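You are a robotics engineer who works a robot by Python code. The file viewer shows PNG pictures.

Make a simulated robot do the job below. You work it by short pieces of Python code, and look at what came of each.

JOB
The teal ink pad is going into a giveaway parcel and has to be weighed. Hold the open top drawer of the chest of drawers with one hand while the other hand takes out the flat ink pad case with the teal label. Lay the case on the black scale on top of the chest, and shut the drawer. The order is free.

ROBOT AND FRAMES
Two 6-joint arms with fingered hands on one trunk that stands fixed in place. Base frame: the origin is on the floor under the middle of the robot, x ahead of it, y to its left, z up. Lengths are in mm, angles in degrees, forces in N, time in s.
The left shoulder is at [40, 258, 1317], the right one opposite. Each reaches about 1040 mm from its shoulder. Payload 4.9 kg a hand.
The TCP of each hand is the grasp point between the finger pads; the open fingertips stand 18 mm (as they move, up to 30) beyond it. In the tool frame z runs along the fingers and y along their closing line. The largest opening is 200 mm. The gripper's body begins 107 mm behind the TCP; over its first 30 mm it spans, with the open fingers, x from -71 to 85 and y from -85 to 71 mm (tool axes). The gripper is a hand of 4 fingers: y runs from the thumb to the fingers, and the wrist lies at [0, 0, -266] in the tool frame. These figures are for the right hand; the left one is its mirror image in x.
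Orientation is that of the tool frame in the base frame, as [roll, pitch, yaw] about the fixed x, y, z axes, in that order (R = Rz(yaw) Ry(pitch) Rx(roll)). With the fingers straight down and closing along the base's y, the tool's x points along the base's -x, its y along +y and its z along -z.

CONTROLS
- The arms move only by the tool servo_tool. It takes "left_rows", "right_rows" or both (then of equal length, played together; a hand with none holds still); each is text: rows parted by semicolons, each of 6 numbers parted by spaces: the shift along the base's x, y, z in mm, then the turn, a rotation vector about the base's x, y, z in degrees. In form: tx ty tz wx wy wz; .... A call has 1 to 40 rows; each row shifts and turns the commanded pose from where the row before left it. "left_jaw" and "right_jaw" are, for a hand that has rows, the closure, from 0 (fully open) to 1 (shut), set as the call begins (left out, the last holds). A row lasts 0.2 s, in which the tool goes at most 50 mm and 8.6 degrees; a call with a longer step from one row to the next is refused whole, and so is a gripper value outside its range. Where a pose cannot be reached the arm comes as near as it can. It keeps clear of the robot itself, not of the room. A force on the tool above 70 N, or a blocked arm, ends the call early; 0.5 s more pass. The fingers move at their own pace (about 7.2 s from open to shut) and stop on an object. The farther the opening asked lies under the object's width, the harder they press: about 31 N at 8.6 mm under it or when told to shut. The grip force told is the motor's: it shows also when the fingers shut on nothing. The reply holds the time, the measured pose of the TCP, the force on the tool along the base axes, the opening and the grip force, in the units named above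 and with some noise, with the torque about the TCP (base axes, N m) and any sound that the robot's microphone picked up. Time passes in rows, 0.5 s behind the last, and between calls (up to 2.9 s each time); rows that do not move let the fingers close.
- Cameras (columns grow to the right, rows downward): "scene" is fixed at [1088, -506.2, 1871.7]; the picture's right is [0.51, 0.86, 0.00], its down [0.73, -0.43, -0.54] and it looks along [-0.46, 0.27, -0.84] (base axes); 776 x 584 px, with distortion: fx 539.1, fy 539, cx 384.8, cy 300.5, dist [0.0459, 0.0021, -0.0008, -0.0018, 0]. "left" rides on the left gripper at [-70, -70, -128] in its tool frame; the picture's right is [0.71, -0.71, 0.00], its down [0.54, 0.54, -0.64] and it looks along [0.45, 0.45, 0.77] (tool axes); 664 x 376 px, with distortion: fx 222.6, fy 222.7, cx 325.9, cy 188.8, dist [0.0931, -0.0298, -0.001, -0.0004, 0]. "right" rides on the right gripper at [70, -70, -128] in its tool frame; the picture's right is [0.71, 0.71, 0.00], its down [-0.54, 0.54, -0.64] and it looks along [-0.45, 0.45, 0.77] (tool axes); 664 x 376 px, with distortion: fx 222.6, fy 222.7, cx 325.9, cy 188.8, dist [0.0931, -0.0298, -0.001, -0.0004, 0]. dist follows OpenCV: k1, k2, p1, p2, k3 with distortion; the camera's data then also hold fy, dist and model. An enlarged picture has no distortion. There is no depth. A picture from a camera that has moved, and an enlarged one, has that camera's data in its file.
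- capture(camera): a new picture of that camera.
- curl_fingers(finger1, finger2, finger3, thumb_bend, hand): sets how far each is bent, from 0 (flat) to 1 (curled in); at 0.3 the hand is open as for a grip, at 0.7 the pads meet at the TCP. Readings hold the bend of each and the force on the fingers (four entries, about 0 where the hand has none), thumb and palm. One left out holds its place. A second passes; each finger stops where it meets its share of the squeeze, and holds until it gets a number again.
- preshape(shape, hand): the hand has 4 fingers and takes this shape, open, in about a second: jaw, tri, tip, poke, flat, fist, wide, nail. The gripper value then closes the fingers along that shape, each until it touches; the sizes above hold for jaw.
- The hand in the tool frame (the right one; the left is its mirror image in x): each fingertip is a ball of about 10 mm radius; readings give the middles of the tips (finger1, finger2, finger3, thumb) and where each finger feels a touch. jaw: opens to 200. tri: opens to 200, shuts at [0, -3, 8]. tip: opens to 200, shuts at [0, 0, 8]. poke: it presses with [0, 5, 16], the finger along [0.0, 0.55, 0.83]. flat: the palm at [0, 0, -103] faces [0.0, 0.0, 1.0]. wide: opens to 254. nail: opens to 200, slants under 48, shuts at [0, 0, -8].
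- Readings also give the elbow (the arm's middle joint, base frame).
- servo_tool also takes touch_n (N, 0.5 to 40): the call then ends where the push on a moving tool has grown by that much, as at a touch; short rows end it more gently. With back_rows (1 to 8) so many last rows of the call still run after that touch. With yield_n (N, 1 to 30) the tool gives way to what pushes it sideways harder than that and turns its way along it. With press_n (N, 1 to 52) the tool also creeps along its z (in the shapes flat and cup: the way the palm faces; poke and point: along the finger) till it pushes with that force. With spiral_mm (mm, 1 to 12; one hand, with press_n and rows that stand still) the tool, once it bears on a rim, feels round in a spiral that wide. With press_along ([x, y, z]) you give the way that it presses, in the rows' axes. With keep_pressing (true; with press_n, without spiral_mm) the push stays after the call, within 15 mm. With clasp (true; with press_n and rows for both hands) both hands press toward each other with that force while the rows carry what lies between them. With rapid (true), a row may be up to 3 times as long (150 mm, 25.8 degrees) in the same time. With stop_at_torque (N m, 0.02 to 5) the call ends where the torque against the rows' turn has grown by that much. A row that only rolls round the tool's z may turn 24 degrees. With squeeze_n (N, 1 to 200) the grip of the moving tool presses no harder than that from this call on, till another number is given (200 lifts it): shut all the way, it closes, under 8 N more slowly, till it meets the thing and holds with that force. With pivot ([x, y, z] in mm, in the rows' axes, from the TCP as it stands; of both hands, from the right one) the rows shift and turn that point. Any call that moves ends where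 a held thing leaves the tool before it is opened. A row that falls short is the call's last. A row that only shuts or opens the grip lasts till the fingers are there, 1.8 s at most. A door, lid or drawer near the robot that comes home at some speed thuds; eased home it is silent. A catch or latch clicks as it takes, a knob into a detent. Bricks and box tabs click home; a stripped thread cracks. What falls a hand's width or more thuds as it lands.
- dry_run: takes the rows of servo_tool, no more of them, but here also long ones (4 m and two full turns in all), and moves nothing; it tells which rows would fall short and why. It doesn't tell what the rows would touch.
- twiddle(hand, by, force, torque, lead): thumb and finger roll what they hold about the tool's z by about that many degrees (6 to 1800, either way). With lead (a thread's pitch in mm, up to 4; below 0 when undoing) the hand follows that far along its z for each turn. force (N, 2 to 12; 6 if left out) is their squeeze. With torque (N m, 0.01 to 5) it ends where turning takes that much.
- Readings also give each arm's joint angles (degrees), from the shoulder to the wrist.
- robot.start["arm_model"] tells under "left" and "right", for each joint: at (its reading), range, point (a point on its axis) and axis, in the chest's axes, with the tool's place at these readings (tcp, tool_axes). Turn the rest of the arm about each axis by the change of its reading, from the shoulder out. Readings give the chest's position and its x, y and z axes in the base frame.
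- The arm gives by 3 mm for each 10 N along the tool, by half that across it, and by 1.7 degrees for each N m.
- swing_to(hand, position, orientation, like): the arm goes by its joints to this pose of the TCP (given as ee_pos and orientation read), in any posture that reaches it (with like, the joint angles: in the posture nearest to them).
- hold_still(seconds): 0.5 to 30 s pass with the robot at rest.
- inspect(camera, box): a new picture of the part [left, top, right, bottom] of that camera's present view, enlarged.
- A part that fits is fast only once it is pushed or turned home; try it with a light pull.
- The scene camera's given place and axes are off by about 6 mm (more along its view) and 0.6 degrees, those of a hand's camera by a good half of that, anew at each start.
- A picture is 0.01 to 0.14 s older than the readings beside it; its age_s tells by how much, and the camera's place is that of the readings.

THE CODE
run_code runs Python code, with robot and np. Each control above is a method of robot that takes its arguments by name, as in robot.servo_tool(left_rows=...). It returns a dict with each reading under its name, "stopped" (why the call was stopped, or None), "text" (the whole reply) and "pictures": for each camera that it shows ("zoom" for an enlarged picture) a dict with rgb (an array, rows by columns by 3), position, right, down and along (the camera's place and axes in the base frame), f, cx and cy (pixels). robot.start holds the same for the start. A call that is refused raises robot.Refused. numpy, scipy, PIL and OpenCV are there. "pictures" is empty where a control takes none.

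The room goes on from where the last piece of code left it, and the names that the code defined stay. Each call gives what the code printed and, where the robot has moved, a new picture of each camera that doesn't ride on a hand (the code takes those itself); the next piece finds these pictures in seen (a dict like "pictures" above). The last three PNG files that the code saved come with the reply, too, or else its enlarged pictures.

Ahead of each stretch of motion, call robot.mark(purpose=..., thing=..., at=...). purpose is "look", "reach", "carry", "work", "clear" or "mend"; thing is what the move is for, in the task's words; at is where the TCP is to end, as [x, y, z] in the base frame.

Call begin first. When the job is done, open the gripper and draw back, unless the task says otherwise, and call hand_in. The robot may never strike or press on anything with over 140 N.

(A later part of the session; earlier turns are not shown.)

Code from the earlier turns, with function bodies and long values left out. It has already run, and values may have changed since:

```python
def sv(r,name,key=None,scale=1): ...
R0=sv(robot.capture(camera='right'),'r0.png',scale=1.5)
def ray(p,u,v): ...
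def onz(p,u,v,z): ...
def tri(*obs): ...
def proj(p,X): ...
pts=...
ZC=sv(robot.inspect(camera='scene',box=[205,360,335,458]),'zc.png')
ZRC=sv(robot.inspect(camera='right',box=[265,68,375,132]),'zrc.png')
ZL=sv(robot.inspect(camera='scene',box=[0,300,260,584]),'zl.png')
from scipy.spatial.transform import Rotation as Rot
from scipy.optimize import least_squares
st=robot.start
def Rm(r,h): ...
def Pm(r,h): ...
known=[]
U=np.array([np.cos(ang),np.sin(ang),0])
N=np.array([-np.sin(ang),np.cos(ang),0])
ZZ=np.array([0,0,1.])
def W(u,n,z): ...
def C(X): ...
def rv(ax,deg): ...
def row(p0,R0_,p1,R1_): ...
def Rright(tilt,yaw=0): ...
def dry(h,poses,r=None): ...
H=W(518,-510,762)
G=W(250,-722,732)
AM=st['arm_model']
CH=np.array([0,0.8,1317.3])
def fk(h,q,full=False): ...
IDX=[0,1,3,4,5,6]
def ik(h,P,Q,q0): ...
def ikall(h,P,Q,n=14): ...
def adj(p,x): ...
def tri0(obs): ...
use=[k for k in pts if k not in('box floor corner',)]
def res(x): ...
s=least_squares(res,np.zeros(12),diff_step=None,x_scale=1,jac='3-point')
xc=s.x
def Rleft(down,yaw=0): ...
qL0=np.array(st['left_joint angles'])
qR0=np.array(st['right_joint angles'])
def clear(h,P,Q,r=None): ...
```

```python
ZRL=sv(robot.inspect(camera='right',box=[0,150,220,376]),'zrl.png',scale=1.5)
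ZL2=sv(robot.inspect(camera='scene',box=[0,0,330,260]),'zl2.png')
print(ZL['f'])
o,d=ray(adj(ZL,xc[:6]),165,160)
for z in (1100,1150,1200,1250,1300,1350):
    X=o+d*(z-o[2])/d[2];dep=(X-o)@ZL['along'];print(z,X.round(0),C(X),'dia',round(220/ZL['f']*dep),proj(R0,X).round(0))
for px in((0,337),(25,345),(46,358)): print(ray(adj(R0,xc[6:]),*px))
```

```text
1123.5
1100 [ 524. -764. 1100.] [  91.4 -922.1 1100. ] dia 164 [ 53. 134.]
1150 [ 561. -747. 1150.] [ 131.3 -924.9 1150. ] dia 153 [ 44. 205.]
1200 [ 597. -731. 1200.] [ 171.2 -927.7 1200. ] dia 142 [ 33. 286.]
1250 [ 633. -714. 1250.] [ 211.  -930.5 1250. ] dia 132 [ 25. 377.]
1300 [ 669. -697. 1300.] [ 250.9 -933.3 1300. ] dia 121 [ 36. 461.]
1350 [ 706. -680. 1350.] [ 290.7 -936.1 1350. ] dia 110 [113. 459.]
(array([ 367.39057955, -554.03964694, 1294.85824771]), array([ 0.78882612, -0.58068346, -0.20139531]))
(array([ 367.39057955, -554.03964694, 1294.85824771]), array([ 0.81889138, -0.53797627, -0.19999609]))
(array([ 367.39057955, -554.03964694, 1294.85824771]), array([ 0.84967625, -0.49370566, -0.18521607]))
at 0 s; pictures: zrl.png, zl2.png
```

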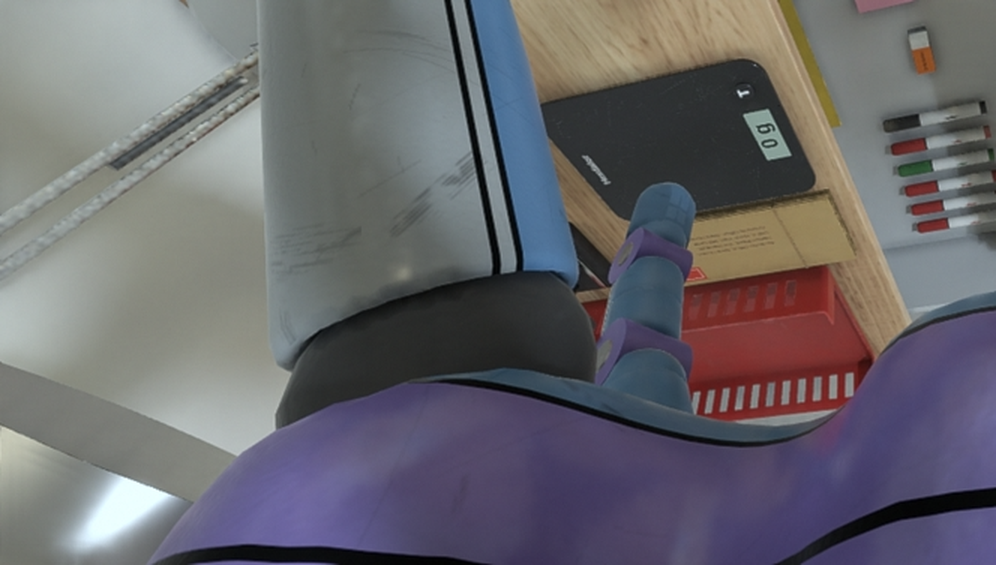

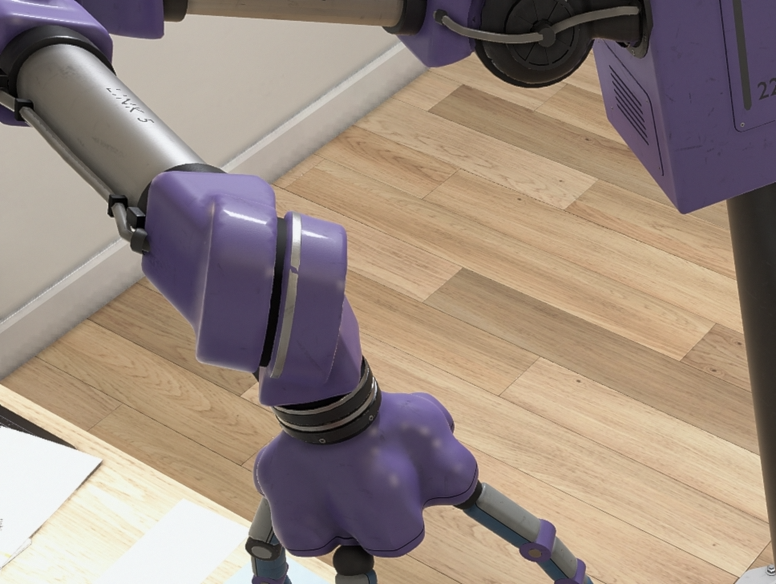

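```python
from scipy.optimize import minimize
LAMP=np.array([638,-716,1265.])
def Rright(tilt,yaw=0): return rv(ZZ,yaw)@rv(U,-tilt)@np.column_stack([U,-N,-ZZ])
def segd(p,a,b):
    t=np.clip((p-a)@(b-a)/((b-a)@(b-a)+1e-9),0,1);return np.linalg.norm(p-a-t*(b-a))
def swing(h,qa,qb,n=17,show=False):
    o=[fk(h,qa+(qb-qa)*s,True) for s in np.linspace(0,1,n)]
    P=np.array([x[0] for x in o])
    dev=max(segd(p,P[0],P[-1]) for p in P);sink=min(P[0,2],P[-1,2])-P[:,2].min()
    ln=np.linalg.norm(np.diff(P,axis=0),axis=1).sum()
    lamp=min(min(segd(LAMP,x[0],x[2][5]),segd(LAMP,x[2][3],x[2][5])) for x in o)
    if show:
        for x in o[::2]: print('  tcp',x[0].round(0),C(x[0])[:2],'z',x[1][:,2].round(2),'wrist',x[2][5].round(0),'elbow',x[2][3].round(0))
    return dev,sink,ln,lamp
CASE=W(242,-728,730);Rg=Rright(19);G=CASE-19*Rg[:,2]
for back in (100,150,200):
    q,e=ik('right',G-back*Rg[:,2],Rg,[9,23,0,85,37,-101,91]);print(back,q.round(0),round(e,1),np.round(swing('right',qR0,q,show=back==150)))
PRE=G-130*Rg[:,2]
def cost(x):
    q=np.zeros(7);q[IDX]=x
    dev,sink,ln,lamp=swing('right',qR0,q,11);P,Q=fk('right',q)
    a=np.degrees(Rot.from_matrix(Q@Rg.T).magnitude())
    return ln+np.linalg.norm(P-PRE)+1.0*a+20*(max(0,dev-180)+max(0,sink-20)+max(0,235-lamp)+max(0,q[5]+30)+max(0,q[1]-65)+max(0,960-P[2])+max(0,-140-q[5]))
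for x0 in ([15,20,95,40,-40,100],[-10,30,100,0,-60,130],[10,25,105,60,-120,110]):
    s=minimize(cost,x0,method='Nelder-Mead',options=dict(maxfev=1500,adaptive=True));q=np.zeros(7);q[IDX]=s.x
    print(q.round(0),round(s.fun),np.round(swing('right',qR0,q,show=True)))
```

```text
100 [   8.   29.    0.  102.   56. -125.  106.] 0.0 [ 297.    0. 1031.  134.]
  tcp [ 464. -527. 1165.] [ 152.6 -685.5] z [-0. -0. -1.] wrist [ 464. -527. 1431.] elbow [  73. -601. 1463.]
  tcp [ 558. -437. 1164.] [ 278.6 -651.6] z [ 0.36  0.4  -0.84] wrist [ 462. -542. 1389.] elbow [  71. -621. 1399.]
  tcp [ 643. -389. 1231.] [ 376.4 -650.9] z [ 0.68  0.6  -0.43] wrist [ 463. -547. 1344.] elbow [  72. -630. 1333.]
  tcp [ 704. -427. 1304.] [ 410.8 -713.6] z [0.9  0.44 0.01] wrist [ 465. -543. 1300.] elbow [  76. -627. 1266.]
  tcp [ 730. -526. 1307.] [ 385.9 -812.6] z [0.98 0.01 0.18] wrist [ 469. -530. 1258.] elbow [  82. -611. 1201.]
  tcp [ 718. -611. 1217.] [ 335.1 -881.9] z [ 0.92 -0.39 -0.01] wrist [ 474. -508. 1220.] elbow [  90. -584. 1140.]
  tcp [ 673. -623. 1076.] [ 289.7 -870.2] z [ 0.73 -0.55 -0.42] wrist [ 480. -477. 1187.] elbow [ 100. -545. 1086.]
  tcp [ 605. -561.  955.] [ 259.6 -783.1] z [ 0.44 -0.46 -0.77] wrist [ 487. -440. 1160.] elbow [ 111. -498. 1039.]
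  tcp [ 536. -473.  890.] [ 242. -673.] z [ 0.16 -0.29 -0.95] wrist [ 495. -397. 1141.] elbow [ 123. -442. 1002.]
150 [   9.   30.    0.  108.   65. -136.  115.] 0.0 [ 304.    0. 1023.  136.]
200 [  11.   30.    0.  113.   78. -151.  128.] 0.0 [ 315.    0. 1022.  136.]
  tcp [ 464. -527. 1165.] [ 152.6 -685.5] z [-0. -0. -1.] wrist [ 464. -527. 1431.] elbow [  73. -601. 1463.]
  tcp [ 511. -519. 1107.] [ 197.6 -701.4] z [ 0.16  0.06 -0.99] wrist [ 469. -536. 1368.] elbow [  81. -614. 1423.]
  tcp [ 551. -504. 1056.] [ 240.5 -707.1] z [ 0.32  0.15 -0.94] wrist [ 467. -542. 1305.] elbow [  83. -624. 1382.]
  tcp [ 583. -485. 1016.] [ 277.5 -706.2] z [ 0.48  0.23 -0.85] wrist [ 457. -545. 1242.] elbow [  79. -629. 1340.]
  tcp [ 606. -468.  988.] [ 305.2 -702.2] z [ 0.62  0.29 -0.73] wrist [ 440. -545. 1181.] elbow [  69. -630. 1299.]
  tcp [ 617. -458.  970.] [ 320.4 -698.3] z [ 0.75  0.31 -0.58] wrist [ 417. -541. 1123.] elbow [  52. -627. 1261.]
  tcp [ 617. -455.  960.] [ 321.  -695.9] z [ 0.86  0.3  -0.4 ] wrist [ 387. -534. 1068.] elbow [  30. -620. 1225.]
  tcp [ 603. -462.  958.] [ 305.5 -694.9] z [ 0.95  0.24 -0.22] wrist [ 351. -525. 1017.] elbow [   3. -609. 1194.]
  tcp [ 574. -476.  960.] [ 273.8 -693.2] z [ 0.99  0.14 -0.05] wrist [ 311. -512.  972.] elbow [ -27. -594. 1167.]
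[-36.  64.   0. 108. -94. -30. 219.] 495 [ 49.   2. 319. 238.]
  tcp [ 464. -527. 1165.] [ 152.6 -685.5] z [-0. -0. -1.] wrist [ 464. -527. 1431.] elbow [  73. -601. 1463.]
  tcp [ 494. -457. 1116.] [ 212.3 -638.6] z [ 0.11  0.25 -0.96] wrist [ 465. -524. 1372.] elbow [  80. -614. 1424.]
  tcp [ 521. -388. 1091.] [ 269.1 -591.2] z [ 0.23  0.49 -0.84] wrist [ 460. -518. 1315.] elbow [  81. -624. 1384.]
  tcp [ 548. -335. 1086.] [ 318.5 -557.3] z [ 0.37  0.65 -0.66] wrist [ 450. -509. 1262.] elbow [  78. -629. 1343.]
  tcp [ 575. -307. 1089.] [ 356.2 -546.1] z [ 0.53  0.71 -0.46] wrist [ 435. -496. 1212.] elbow [  70. -630. 1303.]
  tcp [ 600. -308. 1087.] [ 377.7 -558.9] z [ 0.69  0.65 -0.3 ] wrist [ 416. -482. 1167.] elbow [  57. -628. 1264.]
  tcp [ 616. -332. 1067.] [ 379.4 -588. ] z [ 0.84  0.5  -0.22] wrist [ 393. -465. 1127.] elbow [  40. -621. 1227.]
  tcp [ 613. -370. 1024.] [ 359.1 -619.4] z [ 0.92  0.29 -0.26] wrist [ 368. -447. 1092.] elbow [  18. -610. 1193.]
  tcp [ 585. -406.  960.] [ 317.4 -637.7] z [ 0.92  0.08 -0.39] wrist [ 341. -427. 1063.] elbow [  -7. -595. 1163.]
[-29.  65.   0. 122.  -0. -30. 133.] 651 [156.   0. 467. 257.]
  tcp [ 464. -527. 1165.] [ 152.6 -685.5] z [-0. -0. -1.] wrist [ 464. -527. 1431.] elbow [  73. -601. 1463.]
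  tcp [ 503. -437. 1146.] [ 230.4 -625.7] z [ 0.16  0.33 -0.93] wrist [ 462. -525. 1393.] elbow [  74. -614. 1426.]
  tcp [ 543. -358. 1163.] [ 303.2 -575. ] z [ 0.32  0.61 -0.73] wrist [ 459. -519. 1357.] elbow [  75. -624. 1388.]
  tcp [ 583. -310. 1204.] [ 361.6 -552. ] z [ 0.48  0.75 -0.45] wrist [ 454. -509. 1323.] elbow [  74. -629. 1348.]
  tcp [ 623. -302. 1246.] [ 400.1 -564.5] z [ 0.66  0.73 -0.17] wrist [ 448. -497. 1292.] elbow [  72. -630. 1309.]
  tcp [ 658. -328. 1263.] [ 418.4 -604.1] z [ 0.81  0.58 -0.  ] wrist [ 442. -483. 1264.] elbow [  70. -628. 1270.]
  tcp [ 681. -367. 1241.] [ 419.7 -649.8] z [0.93 0.37 0.01] wrist [ 434. -466. 1239.] elbow [  66. -621. 1231.]
  tcp [ 684. -396. 1180.] [ 408.5 -676.3] z [ 0.97  0.2  -0.14] wrist [ 426. -448. 1217.] elbow [  62. -610. 1193.]
  tcp [ 661. -396. 1099.] [ 388.5 -665.7] z [ 0.92  0.12 -0.38] wrist [ 417. -429. 1199.] elbow [  57. -595. 1157.]
[ -6.  65.   0. 122.  42. -43. 238.] 986 [181.   0. 579. 257.]
at 0 s; pictures: none, as the robot has not moved
```

```python
def cost(x):
    q=np.zeros(7);q[IDX]=x
    dev,sink,ln,lamp=swing('right',qR0,q,11);P,Q=fk('right',q)
    a=np.degrees(Rot.from_matrix(Q@Rg.T).magnitude())
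    return ln+np.linalg.norm(P-PRE)+2.0*a+20*(max(0,dev-175)+max(0,sink-20)+max(0,245-lamp)+max(0,q[5]+30)+max(0,q[1]-62)+max(0,985-P[2])+max(0,q[6]-160)+max(0,-10-q[4]))
s=minimize(cost,[-25,60,120,0,-35,130],method='Nelder-Mead',options=dict(maxfev=2000,adaptive=True));qB=np.zeros(7);qB[IDX]=s.x
print(qB.round(1),round(s.fun),np.round(swing('right',qR0,qB,show=True)))
from scipy.spatial.transform import Slerp
def track(h,q,poses,n=6):
    p,R=fk(h,q)
    for P,Q in poses:
        sl=Slerp([0,1],Rot.from_matrix([R,Q]))
        for s_ in np.linspace(0,1,n+1)[1:]:
            q,e=ik(h,p+(P-p)*s_,sl(s_).as_matrix(),q);x=fk(h,q,True)
            print('   ',q.round(0),round(e,1),C(x[0]),'lamp',round(min(segd(LAMP,x[0],x[2][5]),segd(LAMP,x[2][3],x[2][5]))),'margin',round(q[1]+13+0.36*(q[0]-32),1))
        p,R=P,Q
    return q
track('right',qB,[(PRE,Rg),(G,Rg)])
print('left')
for u,d,y in ((535,15,-7),(535,18,-8),(535,12,-5),(530,20,-10),(525,15,-9),(515,15,-11),(504,15,-13)):
    Q=Rleft(d,y);P=W(u,-512,775)-7*Q[:,2]
    q,e=ik('left',P,Q,[40,-16,0,24,-125,55,-120]);print(u,d,y,q.round(1),round(e,1),round(q[1]+13+0.36*(q[0]-32),1),clear('left',P,Q))
Q=Rleft(16,-8);PH=W(532,-512,775)-7*Q[:,2]
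for off in ((0,90,20),(0,150,50),(-20,250,100),(-50,400,150)):
    q,e=ik('left',PH+off,Q,[40,-16,0,34,-125,55,-120]);print(off,q.round(0),e.round(1),np.round(swing('left',qL0,q,show=off[1]==90)))
```

```text
tcp [ 464. -527. 1165.] [ 152.6 -685.5] z [-0. -0. -1.] wrist [ 464. -527. 1431.] elbow [  73. -601. 1463.]
  tcp [ 496. -457. 1119.] [ 214.7 -639.2] z [ 0.12  0.26 -0.96] wrist [ 465. -525. 1374.] elbow [  79. -615. 1422.]
  tcp [ 526. -387. 1098.] [ 274.1 -592.8] z [ 0.25  0.5  -0.83] wrist [ 460. -520. 1319.] elbow [  80. -625. 1380.]
  tcp [ 555. -334. 1097.] [ 325.6 -560.5] z [ 0.39  0.66 -0.64] wrist [ 451. -510. 1267.] elbow [  76. -630. 1337.]
  tcp [ 585. -308. 1105.] [ 364.4 -551.9] z [ 0.56  0.71 -0.43] wrist [ 437. -498. 1218.] elbow [  68. -630. 1294.]
  tcp [ 612. -311. 1108.] [ 386.4 -567.6] z [ 0.72  0.64 -0.25] wrist [ 420. -482. 1175.] elbow [  56. -626. 1253.]
  tcp [ 629. -338. 1091.] [ 388.6 -599.6] z [ 0.86  0.48 -0.17] wrist [ 400. -465. 1135.] elbow [  40. -617. 1214.]
  tcp [ 629. -377. 1049.] [ 369.7 -633.1] z [ 0.95  0.26 -0.2 ] wrist [ 378. -446. 1102.] elbow [  19. -604. 1177.]
  tcp [ 604. -412.  985.] [ 331.1 -652.3] z [ 0.94  0.05 -0.33] wrist [ 354. -426. 1073.] elbow [  -4. -587. 1145.]
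[-24.9  62.    0.  121.9   0.  -31.2 131.3] 744 [157.   0. 471. 257.]
    [-23.  64.   0. 123.  20. -43. 122.] 0.0 [ 316.3 -656.8  966. ] lamp 408 margin 57.7
    [-18.  60.   0. 123.  37. -59. 113.] 0.0 [ 301.4 -661.4  947. ] lamp 405 margin 55.4
    [-11.  52.   0. 121.  49. -78. 107.] 0.0 [ 286.6 -665.9  927.9] lamp 400 margin 49.8
    [ -4.  43.   0. 118.  55. -97. 106.] 0.0 [ 271.7 -670.4  908.9] lamp 392 margin 43.6
    [   3.   36.    0.  112.   59. -116.  108.] 0.0 [ 256.9 -675.   889.9] lamp 382 margin 38.1
    [   8.   29.    0.  106.   61. -131.  112.] 0.0 [ 242.  -679.5  870.9] lamp 372 margin 33.8
    [   8.   29.    0.  103.   57. -126.  108.] 0.0 [ 242.  -686.5  850.4] lamp 374 margin 33.1
    [   7.   28.    0.  100.   54. -122.  104.] 0.0 [ 242.  -693.6  829.9] lamp 377 margin 32.4
    [   7.   28.    0.   97.   50. -117.  101.] 0.0 [ 242.  -700.7  809.4] lamp 381 margin 31.7
    [   7.   27.    0.   94.   47. -113.   98.] 0.0 [ 242.  -707.7  788.9] lamp 387 margin 31.1
    [   8.   26.    0.   91.   44. -108.   95.] 0.0 [ 242.  -714.8  768.5] lamp 394 margin 30.5
    [   8.   26.    0.   87.   42. -104.   93.] 0.0 [ 242.  -721.8  748. ] lamp 401 margin 30.0
left
535 15 -7 [  44.1  -15.5    0.    12.4 -110.2   56.8 -134.4] 0.0 1.9 True
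535 18 -8 [  40.7  -15.9    0.    20.8 -119.9   57.2 -125.4] 0.0 0.2 True
535 12 -5 [  44.3  -15.5    0.     9.7 -103.1   56.5 -140.4] 1.0 1.9 True
530 20 -10 [  40.9  -16.1    0.    21.9 -124.8   58.8 -122.7] 0.0 0.1 True
525 15 -9 [  45.5  -15.6    0.     9.7 -110.5   58.5 -136.3] 0.1 2.3 True
515 15 -11 [  45.5  -15.7    0.     9.7 -112.4   60.3 -136.6] 0.4 2.2 True
504 15 -13 [  45.5  -15.9    0.     9.7 -114.2   62.  -136.9] 0.5 1.9 True
  tcp [ 444.  407. 1166.] [585.1 142.3] z [ 0.  0. -1.] wrist [ 444.  406. 1431.] elbow [  91.  527. 1574.]
  tcp [ 520.  450. 1182.] [672.2 144. ] z [ 0.23 -0.19 -0.95] wrist [ 457.  499. 1436.] elbow [  72.  594. 1481.]
  tcp [ 578.  503. 1172.] [748.7 162.4] z [ 0.42 -0.32 -0.85] wrist [ 465.  589. 1397.] elbow [  69.  628. 1372.]
  tcp [ 624.  543. 1123.] [808.5 174.6] z [ 0.56 -0.41 -0.72] wrist [ 476.  653. 1314.] elbow [  82.  626. 1259.]
  tcp [ 666.  542. 1038.] [844.9 153.7] z [ 0.63 -0.48 -0.61] wrist [ 499.  670. 1199.] elbow [ 111.  589. 1155.]
  tcp [706. 479. 935.] [849.3  79.3] z [ 0.65 -0.56 -0.52] wrist [ 534.  627. 1073.] elbow [ 150.  519. 1071.]
  tcp [737. 343. 843.] [811.6 -54.4] z [ 0.61 -0.66 -0.44] wrist [576. 518. 961.] elbow [ 193.  424. 1017.]
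  tcp [746. 143. 790.] [ 722.5 -233.5] z [ 0.51 -0.78 -0.37] wrist [611. 350. 888.] elbow [229. 312. 998.]
  tcp [710. -96. 797.] [ 576.3 -426.5] z [ 0.34 -0.9  -0.28] wrist [620. 143. 870.] elbow [ 251.  196. 1015.]
(0, 90, 20) [  30.  -10.    0.   43. -127.   69. -119.] 0.0 [ 310.   12. 1090.  780.]
(0, 150, 50) [  26.   -5.    0.   54. -129.   76. -115.] 0.0 [263.   6. 936. 812.]
(-20, 250, 100) [  21.    5.    0.   70. -127.   85. -109.] 0.0 [188.   0. 705. 873.]
(-50, 400, 150) [  17.   23.    0.   76. -113.   91. -108.] 0.0 [127.   0. 493. 990.]
at 0 s; pictures: scene
```

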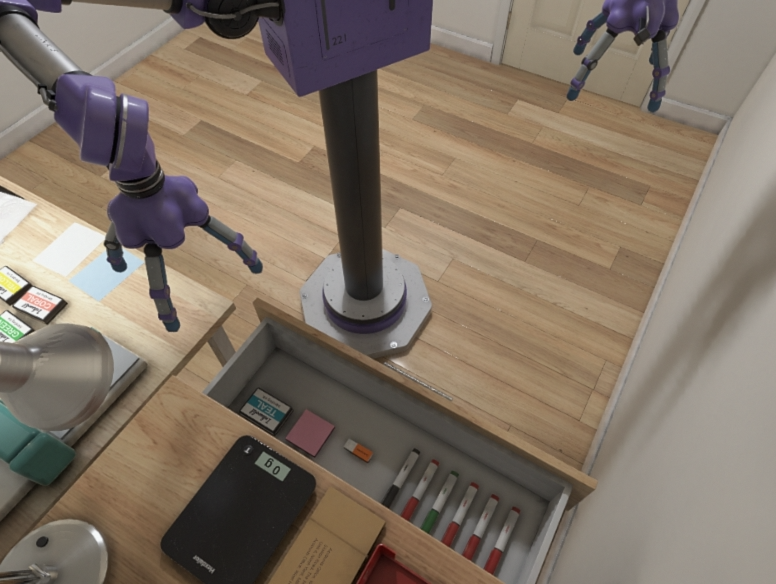

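```python
QL=Rleft(17,-8);PH=W(536,-512,775)-7*QL[:,2]
PA=PH+np.array([-90,330,165.])
QA=Slerp([0,1],Rot.from_matrix([Rm(st,'left'),QL]))(0.8).as_matrix()
qA,e=ik('left',PA,QA,[17,20,0,76,-113,91,-108]);sw=swing('left',qL0,qA,show=True);print(qA.round(0),e,np.round(sw))
track('left',qA,[(PH+np.array([-5,95,20.]),QL),(PH,QL)],n=4)
def eul(Q): return [float(x) for x in Rot.from_matrix(Q).as_euler('xyz',degrees=True)]
def fl(v): return [round(float(x),2) for x in v]
def show(r,hs=('left','right')):
    print('t',r['clock'],'stopped',r['stopped'])
    for h in hs:
        if h+'_ee_pos' not in r: continue
        print(h,r[h+'_ee_pos'],C(r[h+'_ee_pos']),r[h+'_orientation'],'F',r[h+'_force'],'w',r[h+'_width'],'g',r[h+'_gripper_force'])
        print('   q',r[h+'_joint angles'],'bend',r[h+'_bend'],'ff',r[h+'_finger forces'],'tips',r[h+'_fingertips'])
if e<0.5 and sw[0]<170 and qA[4]>-155:
    robot.mark(purpose='reach',thing='handle of the open top drawer',at=fl(PH))
    r=robot.preshape(shape='tip',hand='left');show(r,['left'])
    r=robot.swing_to(hand='left',position=fl(PA),orientation=eul(QA),like=fl(qA));print(r['text'])
    L1=sv(robot.capture(camera='left'),'l1.png',scale=1.5);rL1=r
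```

```text
tcp [ 444.  407. 1166.] [585.1 142.3] z [ 0.  0. -1.] wrist [ 444.  406. 1431.] elbow [  91.  527. 1574.]
  tcp [ 470.  422. 1153.] [615.3 143.8] z [ 0.09 -0.13 -0.99] wrist [ 447.  456. 1416.] elbow [  78.  585. 1498.]
  tcp [ 495.  433. 1130.] [641.9 141. ] z [ 0.17 -0.24 -0.96] wrist [ 450.  498. 1384.] elbow [  72.  620. 1411.]
  tcp [ 519.  433. 1098.] [663.  129.1] z [ 0.23 -0.35 -0.91] wrist [ 457.  527. 1339.] elbow [  73.  632. 1317.]
  tcp [ 543.  417. 1059.] [676.8 103.7] z [ 0.28 -0.46 -0.84] wrist [ 468.  538. 1283.] elbow [  82.  619. 1223.]
  tcp [ 567.  382. 1018.] [681.2  61.3] z [ 0.31 -0.55 -0.77] wrist [ 485.  529. 1223.] elbow [  99.  582. 1137.]
  tcp [590. 325. 980.] [673.9   0.2] z [ 0.32 -0.64 -0.7 ] wrist [ 506.  496. 1165.] elbow [ 120.  524. 1065.]
  tcp [610. 245. 952.] [653.2 -79. ] z [ 0.31 -0.73 -0.61] wrist [ 529.  439. 1115.] elbow [ 144.  448. 1011.]
  tcp [624. 146. 942.] [ 617.  -172.8] z [ 0.27 -0.81 -0.52] wrist [ 553.  361. 1081.] elbow [167. 360. 980.]
[  15.   16.    0.   94. -142.  102.  -98.] 3.2629848415425417e-13 [111.   0. 477. 920.]
    [  16.    7.    0.   87. -144.   96. -101.] 0.0 [ 607.4 -234.6  905.8] lamp 880 margin 14.1
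    [  18.   -0.    0.   78. -143.   89. -104.] 0.0 [ 597.7 -296.3  869.5] lamp 843 margin 7.7
    [  22.   -6.    0.   65. -139.   80. -109.] 0.0 [ 588.  -358.   833.3] lamp 812 margin 3.7
    [  29.   -9.    0.   45. -129.   70. -117.] 0.0 [ 578.3 -419.7  797. ] lamp 785 margin 2.5
    [  31.  -11.    0.   41. -128.   67. -119.] 0.0 [ 568.  -441.1  792. ] lamp 770 margin 1.4
    [  33.  -13.    0.   36. -126.   65. -120.] 0.0 [ 557.6 -462.5  787. ] lamp 755 margin 0.6
    [  36.  -14.    0.   29. -123.   61. -123.] 0.0 [ 547.3 -484.   782. ] lamp 740 margin 0.3
    [  43.  -16.    0.   16. -116.   57. -130.] 0.0 [ 536.9 -505.4  777. ] lamp 726 margin 1.4
t 0.9 stopped None
left [443.6, 406.3, 1165.5] [ 584.5  142.3 1165.5] [-180.0, 0.0, 180.0] F [-0.5, -0.1, 0.4] w 200.2 g 0.1
   q [-4.1, 134.0, 0.0, 119.6, -73.8, 78.1, -89.2] bend [0.0, 0.3, 0.0, 0.3] ff [0.1, 0.0, 0.1, 0.0, 0.0, 0.1] tips [[-140.9, -0.1, -7.3], [-0.3, 110.4, 8.4], [139.7, -0.5, -8.0], [-0.5, -110.0, 8.0]]
clock: 7.9
left_ee_pos: [624.6, 146.7, 942.4]
left_orientation: [-121.9, 2.2, -162.9]
left_force: [-0.2, 0.3, -1.0]
left_torque: [0.0, 0.02, -0.03]
left_width: 199.3
left_gripper_force: 0.0
left_shape: tip
left_bend: [0.0, 0.3, 0.0, 0.3]
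left_finger forces: [0.0, 0.0, 0.1, 0.0, 0.0, 0.0]
left_fingertips: [[-145.5, -0.6, -13.0], [-0.3, 110.4, 8.4], [145.1, -0.1, -12.7], [-0.5, -110.0, 8.0]]
left_joint angles: [15.5, 15.7, 0.0, 94.1, -142.1, 102.0, -97.4]
left_elbow: [167.2, 359.8, 980.4]
right_ee_pos: [464.2, -527.2, 1165.5]
right_orientation: [180.0, 0.0, 149.0]
right_force: [0.4, -0.1, 0.3]
right_torque: [0.0, 0.0, 0.04]
right_width: 200.0
right_gripper_force: 0.0
right_shape: jaw
right_bend: [0.3, 0.3, 0.3, 0.3]
right_finger forces: [0.1, 0.0, 0.1, 0.0, 0.1, 0.0]
right_fingertips: [[109.2, -0.3, 8.4], [-0.8, 109.1, 8.1], [-109.3, -0.1, 7.7], [-0.4, -110.3, 7.8]]
right_joint angles: [-0.1, 113.0, 0.0, 106.3, -99.0, 100.7, 104.8]
right_elbow: [72.0, -601.8, 1463.9]
chest position: [-0.3, 1.7, 1317.1]
chest axes: [[1.0, 0.0, 0.0], [0.0, 1.0, 0.0001], [0.0, -0.0001, 1.0]]
at 8 s; pictures: scene, l1.png
```

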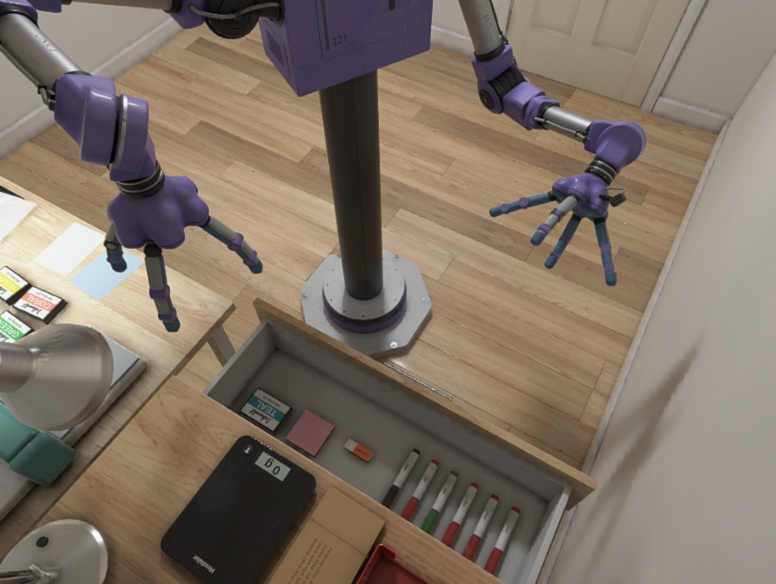

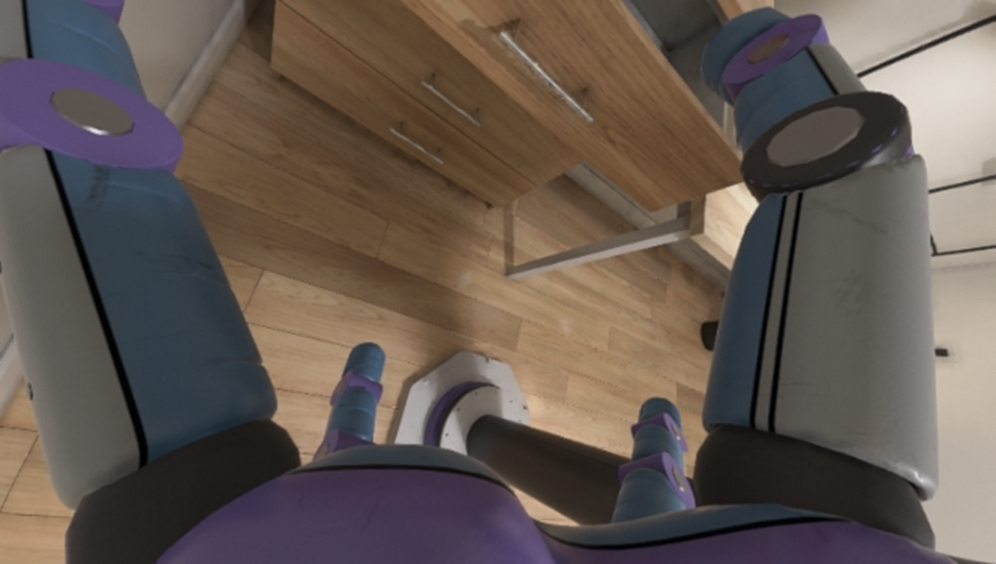

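```python
ZL1=sv(robot.inspect(camera='left',box=[300,0,440,95]),'a.png')
ZHL2=sv(robot.inspect(camera='scene',box=[480,170,640,290]),'b.png')
for t in rL1['left_fingertips']:
    X=Pm(rL1,'left')+Rm(rL1,'left')@np.array(t);print(proj(adj(ZHL2,xc[:6]),X).round(1))
print(proj(ZL1,W(419,-512,775)),proj(ZL1,W(588,-512,775)))
```

```text
[628.9 541.3]
[334.9 458.9]
[ 67.8 208.3]
[273.  343.8]
[404.4237267  340.12009389] [154.63978636 120.1431501 ]
at 8 s; pictures: a.png, b.png
```

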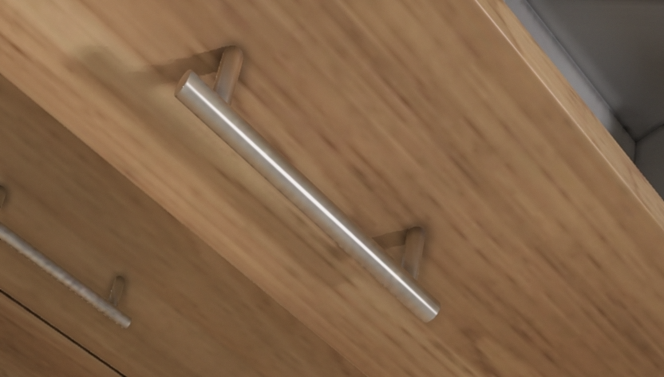

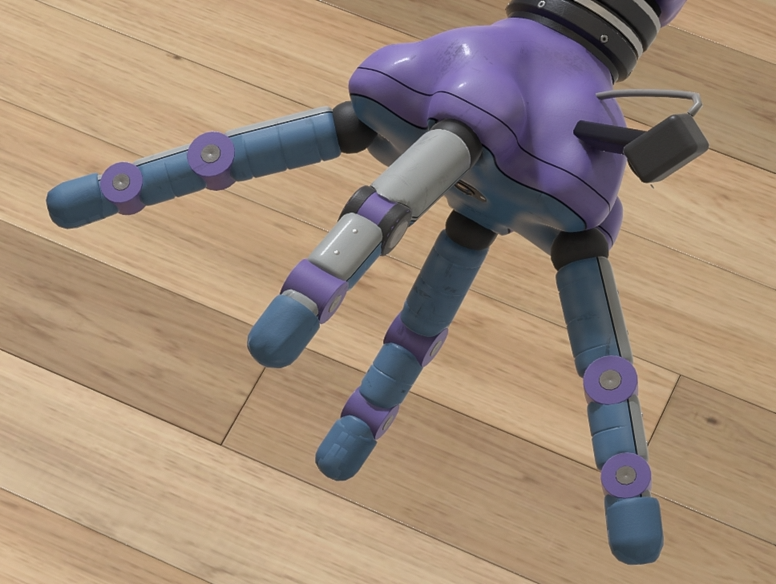

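```python
# general bundle adjustment. each obs: (cam name, picture, u, v)
def adjc(p,x):
    B=np.column_stack([p['right'],p['down'],p['along']])
    return adj(p,np.r_[B@x[:3],B@x[3:6]])
CI={'s':0,'r':6,'l':12}
OBS={k:[('s',)+v[0],('r',)+v[1]] for k,v in pts.items() if k!='box floor corner'}
OBS['handle a'].append(('l',ZL1,431,314));OBS['handle b'].append(('l',ZL1,185,84))
OBS['label a']=[('s',ZC,316,170),('r',ZRC,362,78)]
OBS['label b']=[('s',ZC,504,284),('r',ZRC,417,297)]
OBS['label c']=[('s',ZC,406,421),('r',ZRC,279,332)]
OBS['label d']=[('s',ZC,214,302),('r',ZRC,210,121)]
KN=[('s',Z,X,px) for Z,X,px in known]
for t,px in zip(([-145.3,0,-13],[0,110,8],[145.3,0,-13],[0,-110,8]),((636,539),(340,457),(71,205),(276,341))):
    KN.append(('s',ZHL2,Pm(rL1,'left')+Rm(rL1,'left')@np.array(t),px))
def cam(c,p,x=None):
    x=XC if x is None else x
    return adjc(p,x[CI[c]:CI[c]+6])
LEVEL=[['label a','label b','label c','label d'],['pink a','pink b','pink c','pink d'],['handle a','handle b'],['black pen','red pen']]
def res(x):
    r=list(x[:3]/[4,4,8])+list(x[3:6]/.5)+list(x[6:9]/3)+list(x[9:12]/.3)+list(x[12:15]/3)+list(x[15:18]/.3)
    for c,Z,X,px in KN: r+=list((proj(cam(c,Z,x),X)-px)/Z['f']/0.0012)
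    XS={}
    for k,o in OBS.items():
        ob=[(cam(c,p,x),u,v) for c,p,u,v in o];X=tri0(ob);XS[k]=X
        for p,u,v in ob: r+=list((proj(p,X)-(u,v))/p['f']/(0.0008+1.5/p['f']))
    for g in LEVEL:
        z=np.array([XS[k][2] for k in g]);r+=list((z-z.mean())/2)
    return np.array(r)
def BA(pr=True):
    global XC
    s=least_squares(res,np.zeros(18),jac='2-point',loss='soft_l1');XC=s.x;print(XC.round(2),round(s.cost,1))
    out={}
    for k,o in OBS.items():
        X,e=tri(*[(cam(c,p),u,v) for c,p,u,v in o]);out[k]=X
        if pr: print(k,X,C(X),e)
    return out
XS=BA()
for k in('handle a','handle b'):
    o=OBS[k]
    for i,j in((0,1),(0,2),(1,2)): 
        X,e=tri(*[(cam(c,p),u,v) for c,p,u,v in (o[i],o[j])]);print(k,i,j,C(X),e)
```

```text
[-2.84  2.36  7.72  0.44 -0.74 -0.06  0.21  2.64 -1.83 -0.36  0.33  0.07 -1.5   0.74  0.61 -0.08 -0.1  -0.07] 9.9
label a [ 512.4 -515.8  751. ] [ 200.5 -698.8  751. ] [0.3, 0.3]
label b [ 589.4 -473.3  751.8] [ 288.5 -698.7  751.8] [0.1, 0.1]
label c [ 618.8 -525.5  751.2] [ 289.1 -758.6  751.2] [0.2, 0.2]
label d [ 541.8 -568.5  750.7] [ 200.9 -759.2  750.7] [0.4, 0.4]
pink a [ 606.  -443.8  738.9] [ 317.2 -680.8  738.9] [0.5, 0.5]
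pink d [ 641.8 -508.9  737.8] [ 317.2 -755.1  737.8] [0.0, 0.0]
pink b [ 671.5 -407.9  738.2] [ 391.9 -680.9  738.2] [0.1, 0.1]
pink c [ 706.9 -473.7  736.6] [ 391.3 -755.7  736.6] [0.9, 0.9]
chest corner [ 474.  -646.3  890.2] [ 104.  -794.7  890.2] [1.8, 1.8]
front outer corner [ 370.8 -431.6  869. ] [ 117.  -556.8  869. ] [0.1, 0.1]
front inner corner [ 379.9 -446.2  869.7] [ 118.  -574.   869.7] [0.2, 0.2]
box inner corner [ 423.3 -436.6  840.2] [ 160.6 -586.5  840.2] [0.2, 0.2]
handle a [ 617.4 -251.7  787.9] [ 419.8 -518.   787.9] [0.7, 0.6, 0.5]
handle b [ 763.7 -170.3  790.3] [ 587.2 -517.2  790.3] [0.5, 0.5, 0.0]
T [ 698.5 -575.   919.5] [ 335.1 -840.4  919.5] [0.2, 0.2]
disp a [ 715.5 -552.2  916.8] [ 361.  -828.6  916.8] [0.2, 0.2]
disp b [ 766.3 -523.6  918.2] [ 419.3 -828.   918.2] [0.0, 0.0]
disp d [ 726.8 -573.2  918.5] [ 360.8 -852.4  918.5] [0.4, 0.4]
black pen [ 805.4 -283.2  742.4] [ 569.3 -636.2  742.4] [0.6, 0.6]
red pen [1001.2 -174.6  741.5] [ 793.2 -635.3  741.5] [0.7, 0.7]
env [ 921.6 -423.6  912.1] [ 603.5 -815.2  912.1] [0.5, 0.5]
handle a 0 1 [ 420.2 -517.5  786.5] [0.2, 0.2]
handle a 0 2 [ 420.2 -517.9  788.4] [0.4, 0.4]
handle a 1 2 [ 419.2 -518.2  788. ] [0.2, 0.2]
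handle b 0 1 [ 587.2 -517.1  790.2] [0.5, 0.5]
handle b 0 2 [ 587.1 -517.5  790. ] [0.0, 0.0]
handle b 1 2 [ 587.2 -516.7  790.5] [0.1, 0.1]
at 8 s; pictures: none, as the robot has not moved
```

```python
from scipy.ndimage import gaussian_filter1d
def mkrows(p0,R0_,poses,v=36,w=6.5,blend=25,ease=2.0):
    Ps=[np.array(p0,float)]+[np.array(p,float) for p,_ in poses];Rs=Rot.from_matrix([R0_]+[R for _,R in poses])
    seg=[max(np.linalg.norm(Ps[i+1]-Ps[i])/v,np.degrees((Rs[i+1]*Rs[i].inv()).magnitude())/w,1e-3) for i in range(len(poses))]
    T=np.r_[0,np.cumsum(seg)];M=600;ts=np.linspace(0,T[-1],M)
    D=np.column_stack([np.interp(ts,T,[p[k] for p in Ps]) for k in range(3)]+list((Slerp(T,Rs)(np.clip(ts,0,T[-1]))*Rs[0].inv()).as_rotvec().T))
    if len(poses)>1 and blend>0:
        sg=blend/v/T[-1]*M;E=np.vstack([2*D[0]-D[:0:-1],D,2*D[-1]-D[-2::-1]])
        D=gaussian_filter1d(E,sg,axis=0,mode='nearest')[M-1:2*M-1]
    n=1
    while True:
        k=np.arange(n);sp=np.minimum(1,np.minimum((k+1)/(ease+1),(n-k)/(ease+1)))
        if sp.sum()>=T[-1]: break
        n+=1
    s_=np.r_[0,np.cumsum(sp)]/sp.sum()*T[-1]
    E=np.column_stack([np.interp(s_,ts,D[:,k]) for k in range(6)])
    out=[(e[:3],(Rot.from_rotvec(e[3:])*Rs[0]).as_matrix()) for e in E]
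    return ';'.join(row(*out[i],*out[i+1]) for i in range(n)),out
for u,d,y in ((535,15,-8),(535,17,-9),(530,15,-10),(525,15,-11),(525,18,-12),(515,15,-13),(535,13,-7),(540,15,-7),(535,20,-11)):
    Q=Rleft(d,y);P=W(u,-517.5,789)-7*Q[:,2]
    q,e=ik('left',P,Q,[40,-16,0,24,-125,55,-120]);print(u,d,y,q.round(1),round(e,1),round(q[1]+13+0.36*(q[0]-32),1),clear('left',P,Q,rL1))
QL=Rleft(16,-9);PH=W(533,-517.5,789)-7*QL[:,2]
PB=PH+np.array([-8,80,16.])
rows,o=mkrows(Pm(rL1,'left'),Rm(rL1,'left'),[(PB,QL)]);rows2,_=mkrows(PB,QL,[(PH,QL)],v=15)
print(len(o),robot.dry_run(left_rows=rows+';'+rows2)['text'])
```

```text
535 15 -8 [  41.7  -15.9    0.    19.1 -115.7   58.3 -129. ] 0.0 0.6 True
535 17 -9 [  41.5  -16.1    0.    21.  -120.3   58.8 -125.4] 0.0 0.3 True
530 15 -10 [  46.9  -15.6    0.     9.7 -112.2   59.5 -134.7] 0.4 2.7 True
525 15 -11 [  46.9  -15.7    0.     9.7 -113.1   60.4 -134.9] 0.6 2.7 True
525 18 -12 [  43.3  -16.1    0.    18.6 -122.5   61.1 -126.3] 0.0 0.9 True
515 15 -13 [  46.9  -15.9    0.     9.7 -114.8   62.1 -135.2] 1.0 2.5 False
535 13 -7 [  42.7  -15.8    0.    15.7 -110.3   58.  -133.7] 0.0 1.1 True
540 15 -7 [  41.6  -15.9    0.    19.3 -115.    57.3 -128.7] 0.0 0.6 True
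535 20 -11 [  43.   -16.2    0.    20.5 -125.5   59.9 -122.2] 0.0 0.8 True
12 every row is in reach
left fingertips at the last pose, as now bent (base frame): [[847.0, -130.0, 794.0], [706.0, -171.0, 682.0], [572.0, -228.0, 794.0], [726.0, -226.0, 894.0]]
at 8 s; pictures: scene
```

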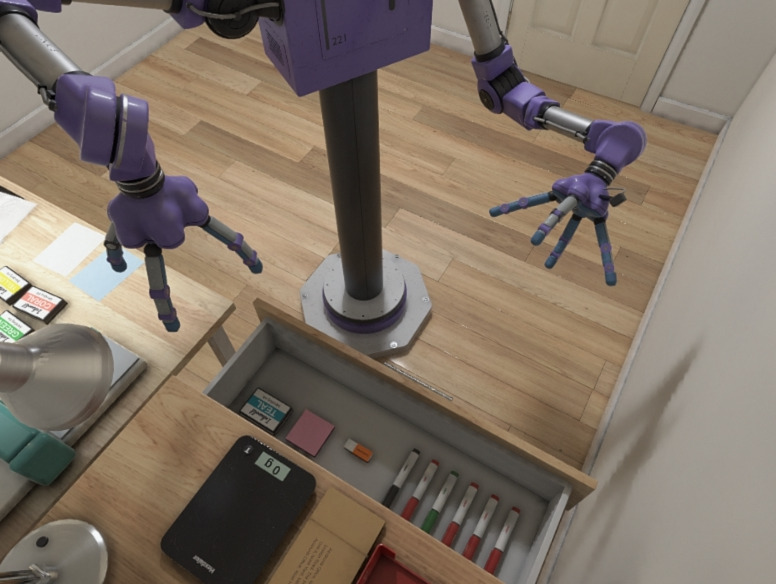

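```python
rows,o=mkrows(Pm(rL1,'left'),Rm(rL1,'left'),[(PB,QL)],v=15)
robot.mark(purpose='reach',thing='handle of the open top drawer',at=fl(PH))
r=robot.servo_tool(left_rows=rows,left_jaw=0.83);show(r,['left']);rL2=r
c=robot.capture(camera='left');L2=sv(c,'l2.png',scale=1.5);print(c['text'])
```

```text
t 12.9 stopped None
left [707.1, -110.9, 805.5] [ 566.2 -437.8  805.5] [-105.8, -0.3, -160.3] F [0.3, 0.0, 0.8] w 33.3 g 0.0
   q [29.6, -10.8, 0.0, 44.4, -128.8, 70.3, -118.1] bend [0.0, 0.63, 0.0, 0.63] ff [0.0, 0.0, 0.0, 0.1, 0.0, 0.0] tips [[-145.5, -0.6, -13.0], [-0.1, 25.6, 7.5], [145.1, -0.1, -12.7], [-0.4, -26.3, 7.1]]
taken
at 13 s; pictures: scene, l2.png
```

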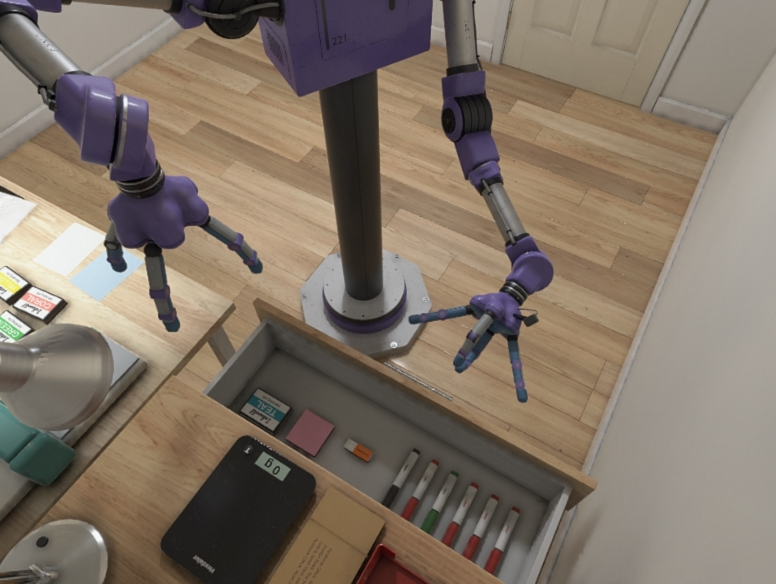

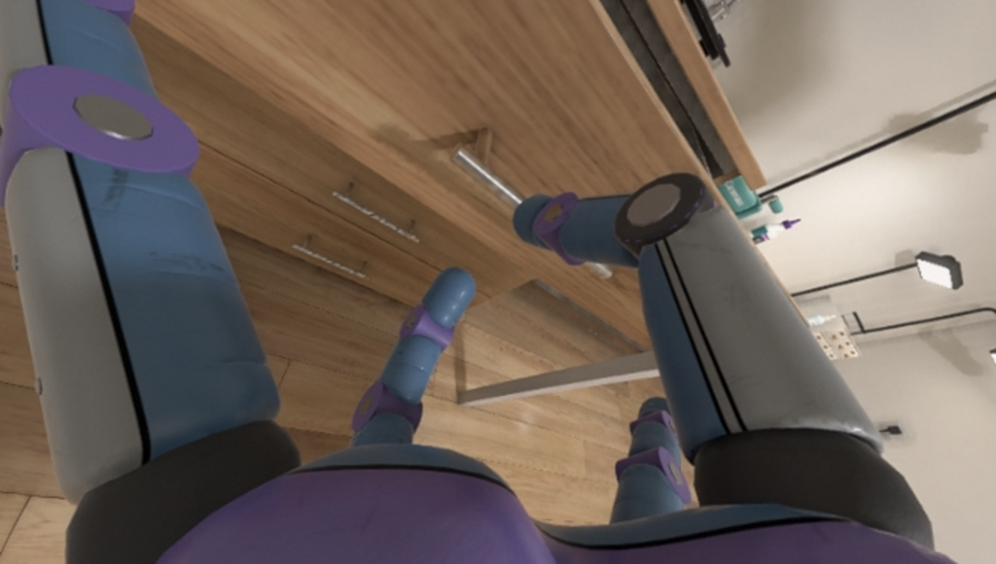

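```python
ZL3=sv(robot.inspect(camera='left',box=[260,75,450,195]),'a.png')
print(proj(cam('l',ZL3),XS['handle a']),proj(cam('l',ZL3),XS['handle b']),ZL3['f'])
ZL4=sv(robot.inspect(camera='left',box=[170,110,330,200]),'b.png')
```

```text
[491.60270558 329.46228375] [181.40439661  71.35008507] 714.8
at 13 s; pictures: a.png, b.png
```

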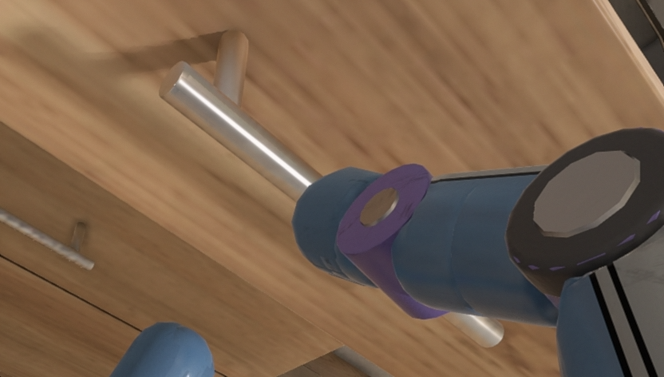

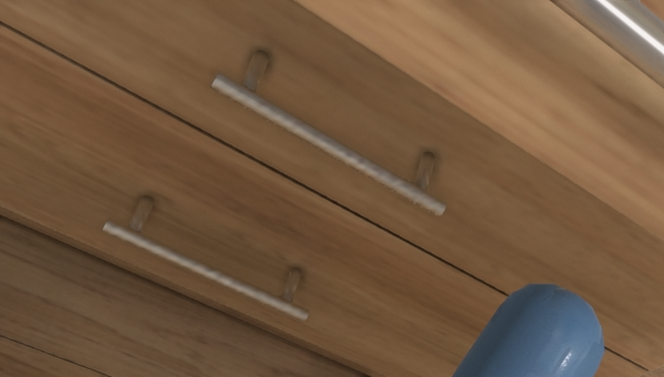

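```python
OBS['handle a'].append(('l',ZL3,492,334));OBS['handle b'].append(('l',ZL3,173,79))
OBS['post b foot']=[('l',ZL1,233,52),('l',ZL3,234,42)]
OBS['h2 a']=[('l',ZL1,129,324),('l',ZL4,443,210)]
OBS['h2 b']=[('l',L1,423/1.5,82/1.5),('l',ZL4,214,80)]
OBS['h3 a']=[('l',L1,443/1.5,162/1.5),('l',ZL4,307,317)]
OBS['h3 b']=[('l',L1,391/1.5,129/1.5),('l',ZL4,105,226)]
XS=BA()
def onpl(p,u,v,nrm,c):
    o,d=ray(p,u,v);return o+d*(c-o@nrm)/(d@nrm)
print(C(onpl(cam('l',ZL4),443,210,U,420)),C(onpl(cam('l',ZL4),307,317,U,420)))
```

```text
[-2.73  2.26  7.65  0.44 -0.74 -0.06  0.25  1.48 -1.85 -0.23  0.36  0.07 -1.03 -0.34  3.04 -0.41 -0.29 -0.17] 13.0
label a [ 510.8 -515.9  747.7] [ 199.1 -698.2  747.7] [0.3, 0.3]
label b [ 588.  -473.2  748.5] [ 287.3 -697.9  748.5] [0.1, 0.1]
label c [ 617.5 -525.5  747.9] [ 288.  -758.   747.9] [0.2, 0.2]
label d [ 540.3 -568.7  747.4] [ 199.5 -758.6  747.4] [0.4, 0.4]
pink a [ 604.6 -443.6  735.5] [ 316.1 -680.   735.5] [0.5, 0.5]
pink d [ 640.5 -509.   734.4] [ 316.1 -754.6  734.4] [0.0, 0.0]
pink b [ 670.3 -407.5  734.7] [ 391.1 -680.   734.7] [0.1, 0.1]
pink c [ 705.8 -473.6  733.1] [ 390.3 -755.   733.1] [0.9, 0.9]
chest corner [ 472.6 -646.7  887.8] [ 102.6 -794.4  887.8] [1.7, 1.7]
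front outer corner [ 368.8 -431.3  866.3] [ 115.4 -555.6  866.3] [0.1, 0.1]
front inner corner [ 378. -446.  867.] [ 116.4 -572.9  867. ] [0.2, 0.2]
box inner corner [ 421.5 -436.4  837.3] [ 159.1 -585.5  837.3] [0.3, 0.3]
handle a [ 616.  -250.8  784.8] [ 419.  -516.5  784.8] [0.8, 0.6, 0.2, 0.8]
handle b [ 762.5 -169.2  786.8] [ 586.7 -515.6  786.8] [0.6, 0.5, 0.6, 0.4]
T [ 697.6 -575.2  917.1] [ 334.2 -840.1  917.1] [0.2, 0.2]
disp a [ 714.5 -552.3  914.3] [ 360.  -828.2  914.3] [0.2, 0.2]
disp b [ 765.5 -523.6  915.6] [ 418.6 -827.6  915.6] [0.1, 0.1]
disp d [ 725.9 -573.4  916. ] [ 359.9 -852.2  916. ] [0.4, 0.4]
black pen [ 804.5 -282.4  738.7] [ 568.9 -635.   738.7] [0.6, 0.6]
red pen [1001.  -173.3  737.2] [ 793.7 -634.1  737.2] [0.7, 0.7]
env [ 921.1 -423.3  909.1] [ 603.2 -814.7  909.1] [0.5, 0.5]
post b foot [ 764.6 -211.5  786.4] [ 568.1 -553.7  786.4] [0.7, 0.7]
h2 a [ 734.2 -450.1  412.1] [ 426.5 -748.1  412.1] [0.1, 0.1]
h2 b [ 876.  -371.   412.8] [ 588.9 -747.1  412.8] [0.6, 0.6]
h3 a [ 732.8 -443.1  210.6] [ 428.7 -741.3  210.6] [0.4, 0.4]
h3 b [ 876.2 -367.8  204.7] [ 590.6 -744.4  204.7] [1.2, 1.2]
[ 420.  -760.   397.5] [ 420.  -757.4  182.2]
at 13 s; pictures: none, as the robot has not moved
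```

```python
PH=W(533,-516,786.2)-6*QL[:,2]
rows,o=mkrows(PB,QL,[(PH,QL)],v=13)
t=robot.dry_run(left_rows=rows)['text'];print(t)
if 'every row' in t:
    robot.mark(purpose='reach',thing='handle of the open top drawer',at=fl(PH))
    r=robot.servo_tool(left_rows=rows);show(r,['left']);rL3=r
    ZL5=sv(robot.inspect(camera='left',box=[230,90,440,230]),'a.png')
    print(proj(cam('l',ZL5),XS['handle a']),proj(cam('l',ZL5),XS['handle b']),proj(cam('l',ZL5),W(533,-516,786.2)))
```

```text
every row is in reach
left fingertips at the last pose, as now bent (base frame): [[847.0, -130.0, 790.0], [714.0, -191.0, 760.0], [572.0, -227.0, 790.0], [719.0, -205.0, 811.0]]
t 15.1 stopped None
left [713.5, -190.5, 787.2] [ 533.5 -510.7  787.2] [-105.8, -0.3, -160.3] F [-0.5, 0.4, 0.1] w 33.3 g 0.1
   q [44.1, -15.7, 0.0, 15.0, -115.2, 58.7, -130.6] bend [0.0, 0.63, 0.0, 0.63] ff [0.0, 0.0, 0.1, 0.0, 0.0, 0.1] tips [[-145.5, -0.6, -13.0], [-0.1, 25.6, 7.5], [145.1, -0.1, -12.7], [-0.4, -26.3, 7.1]]
[537.96551063 355.53792001] [144.74864743 102.05077569] [320.17784989 214.7145118 ]
at 15 s; pictures: scene, a.png
```

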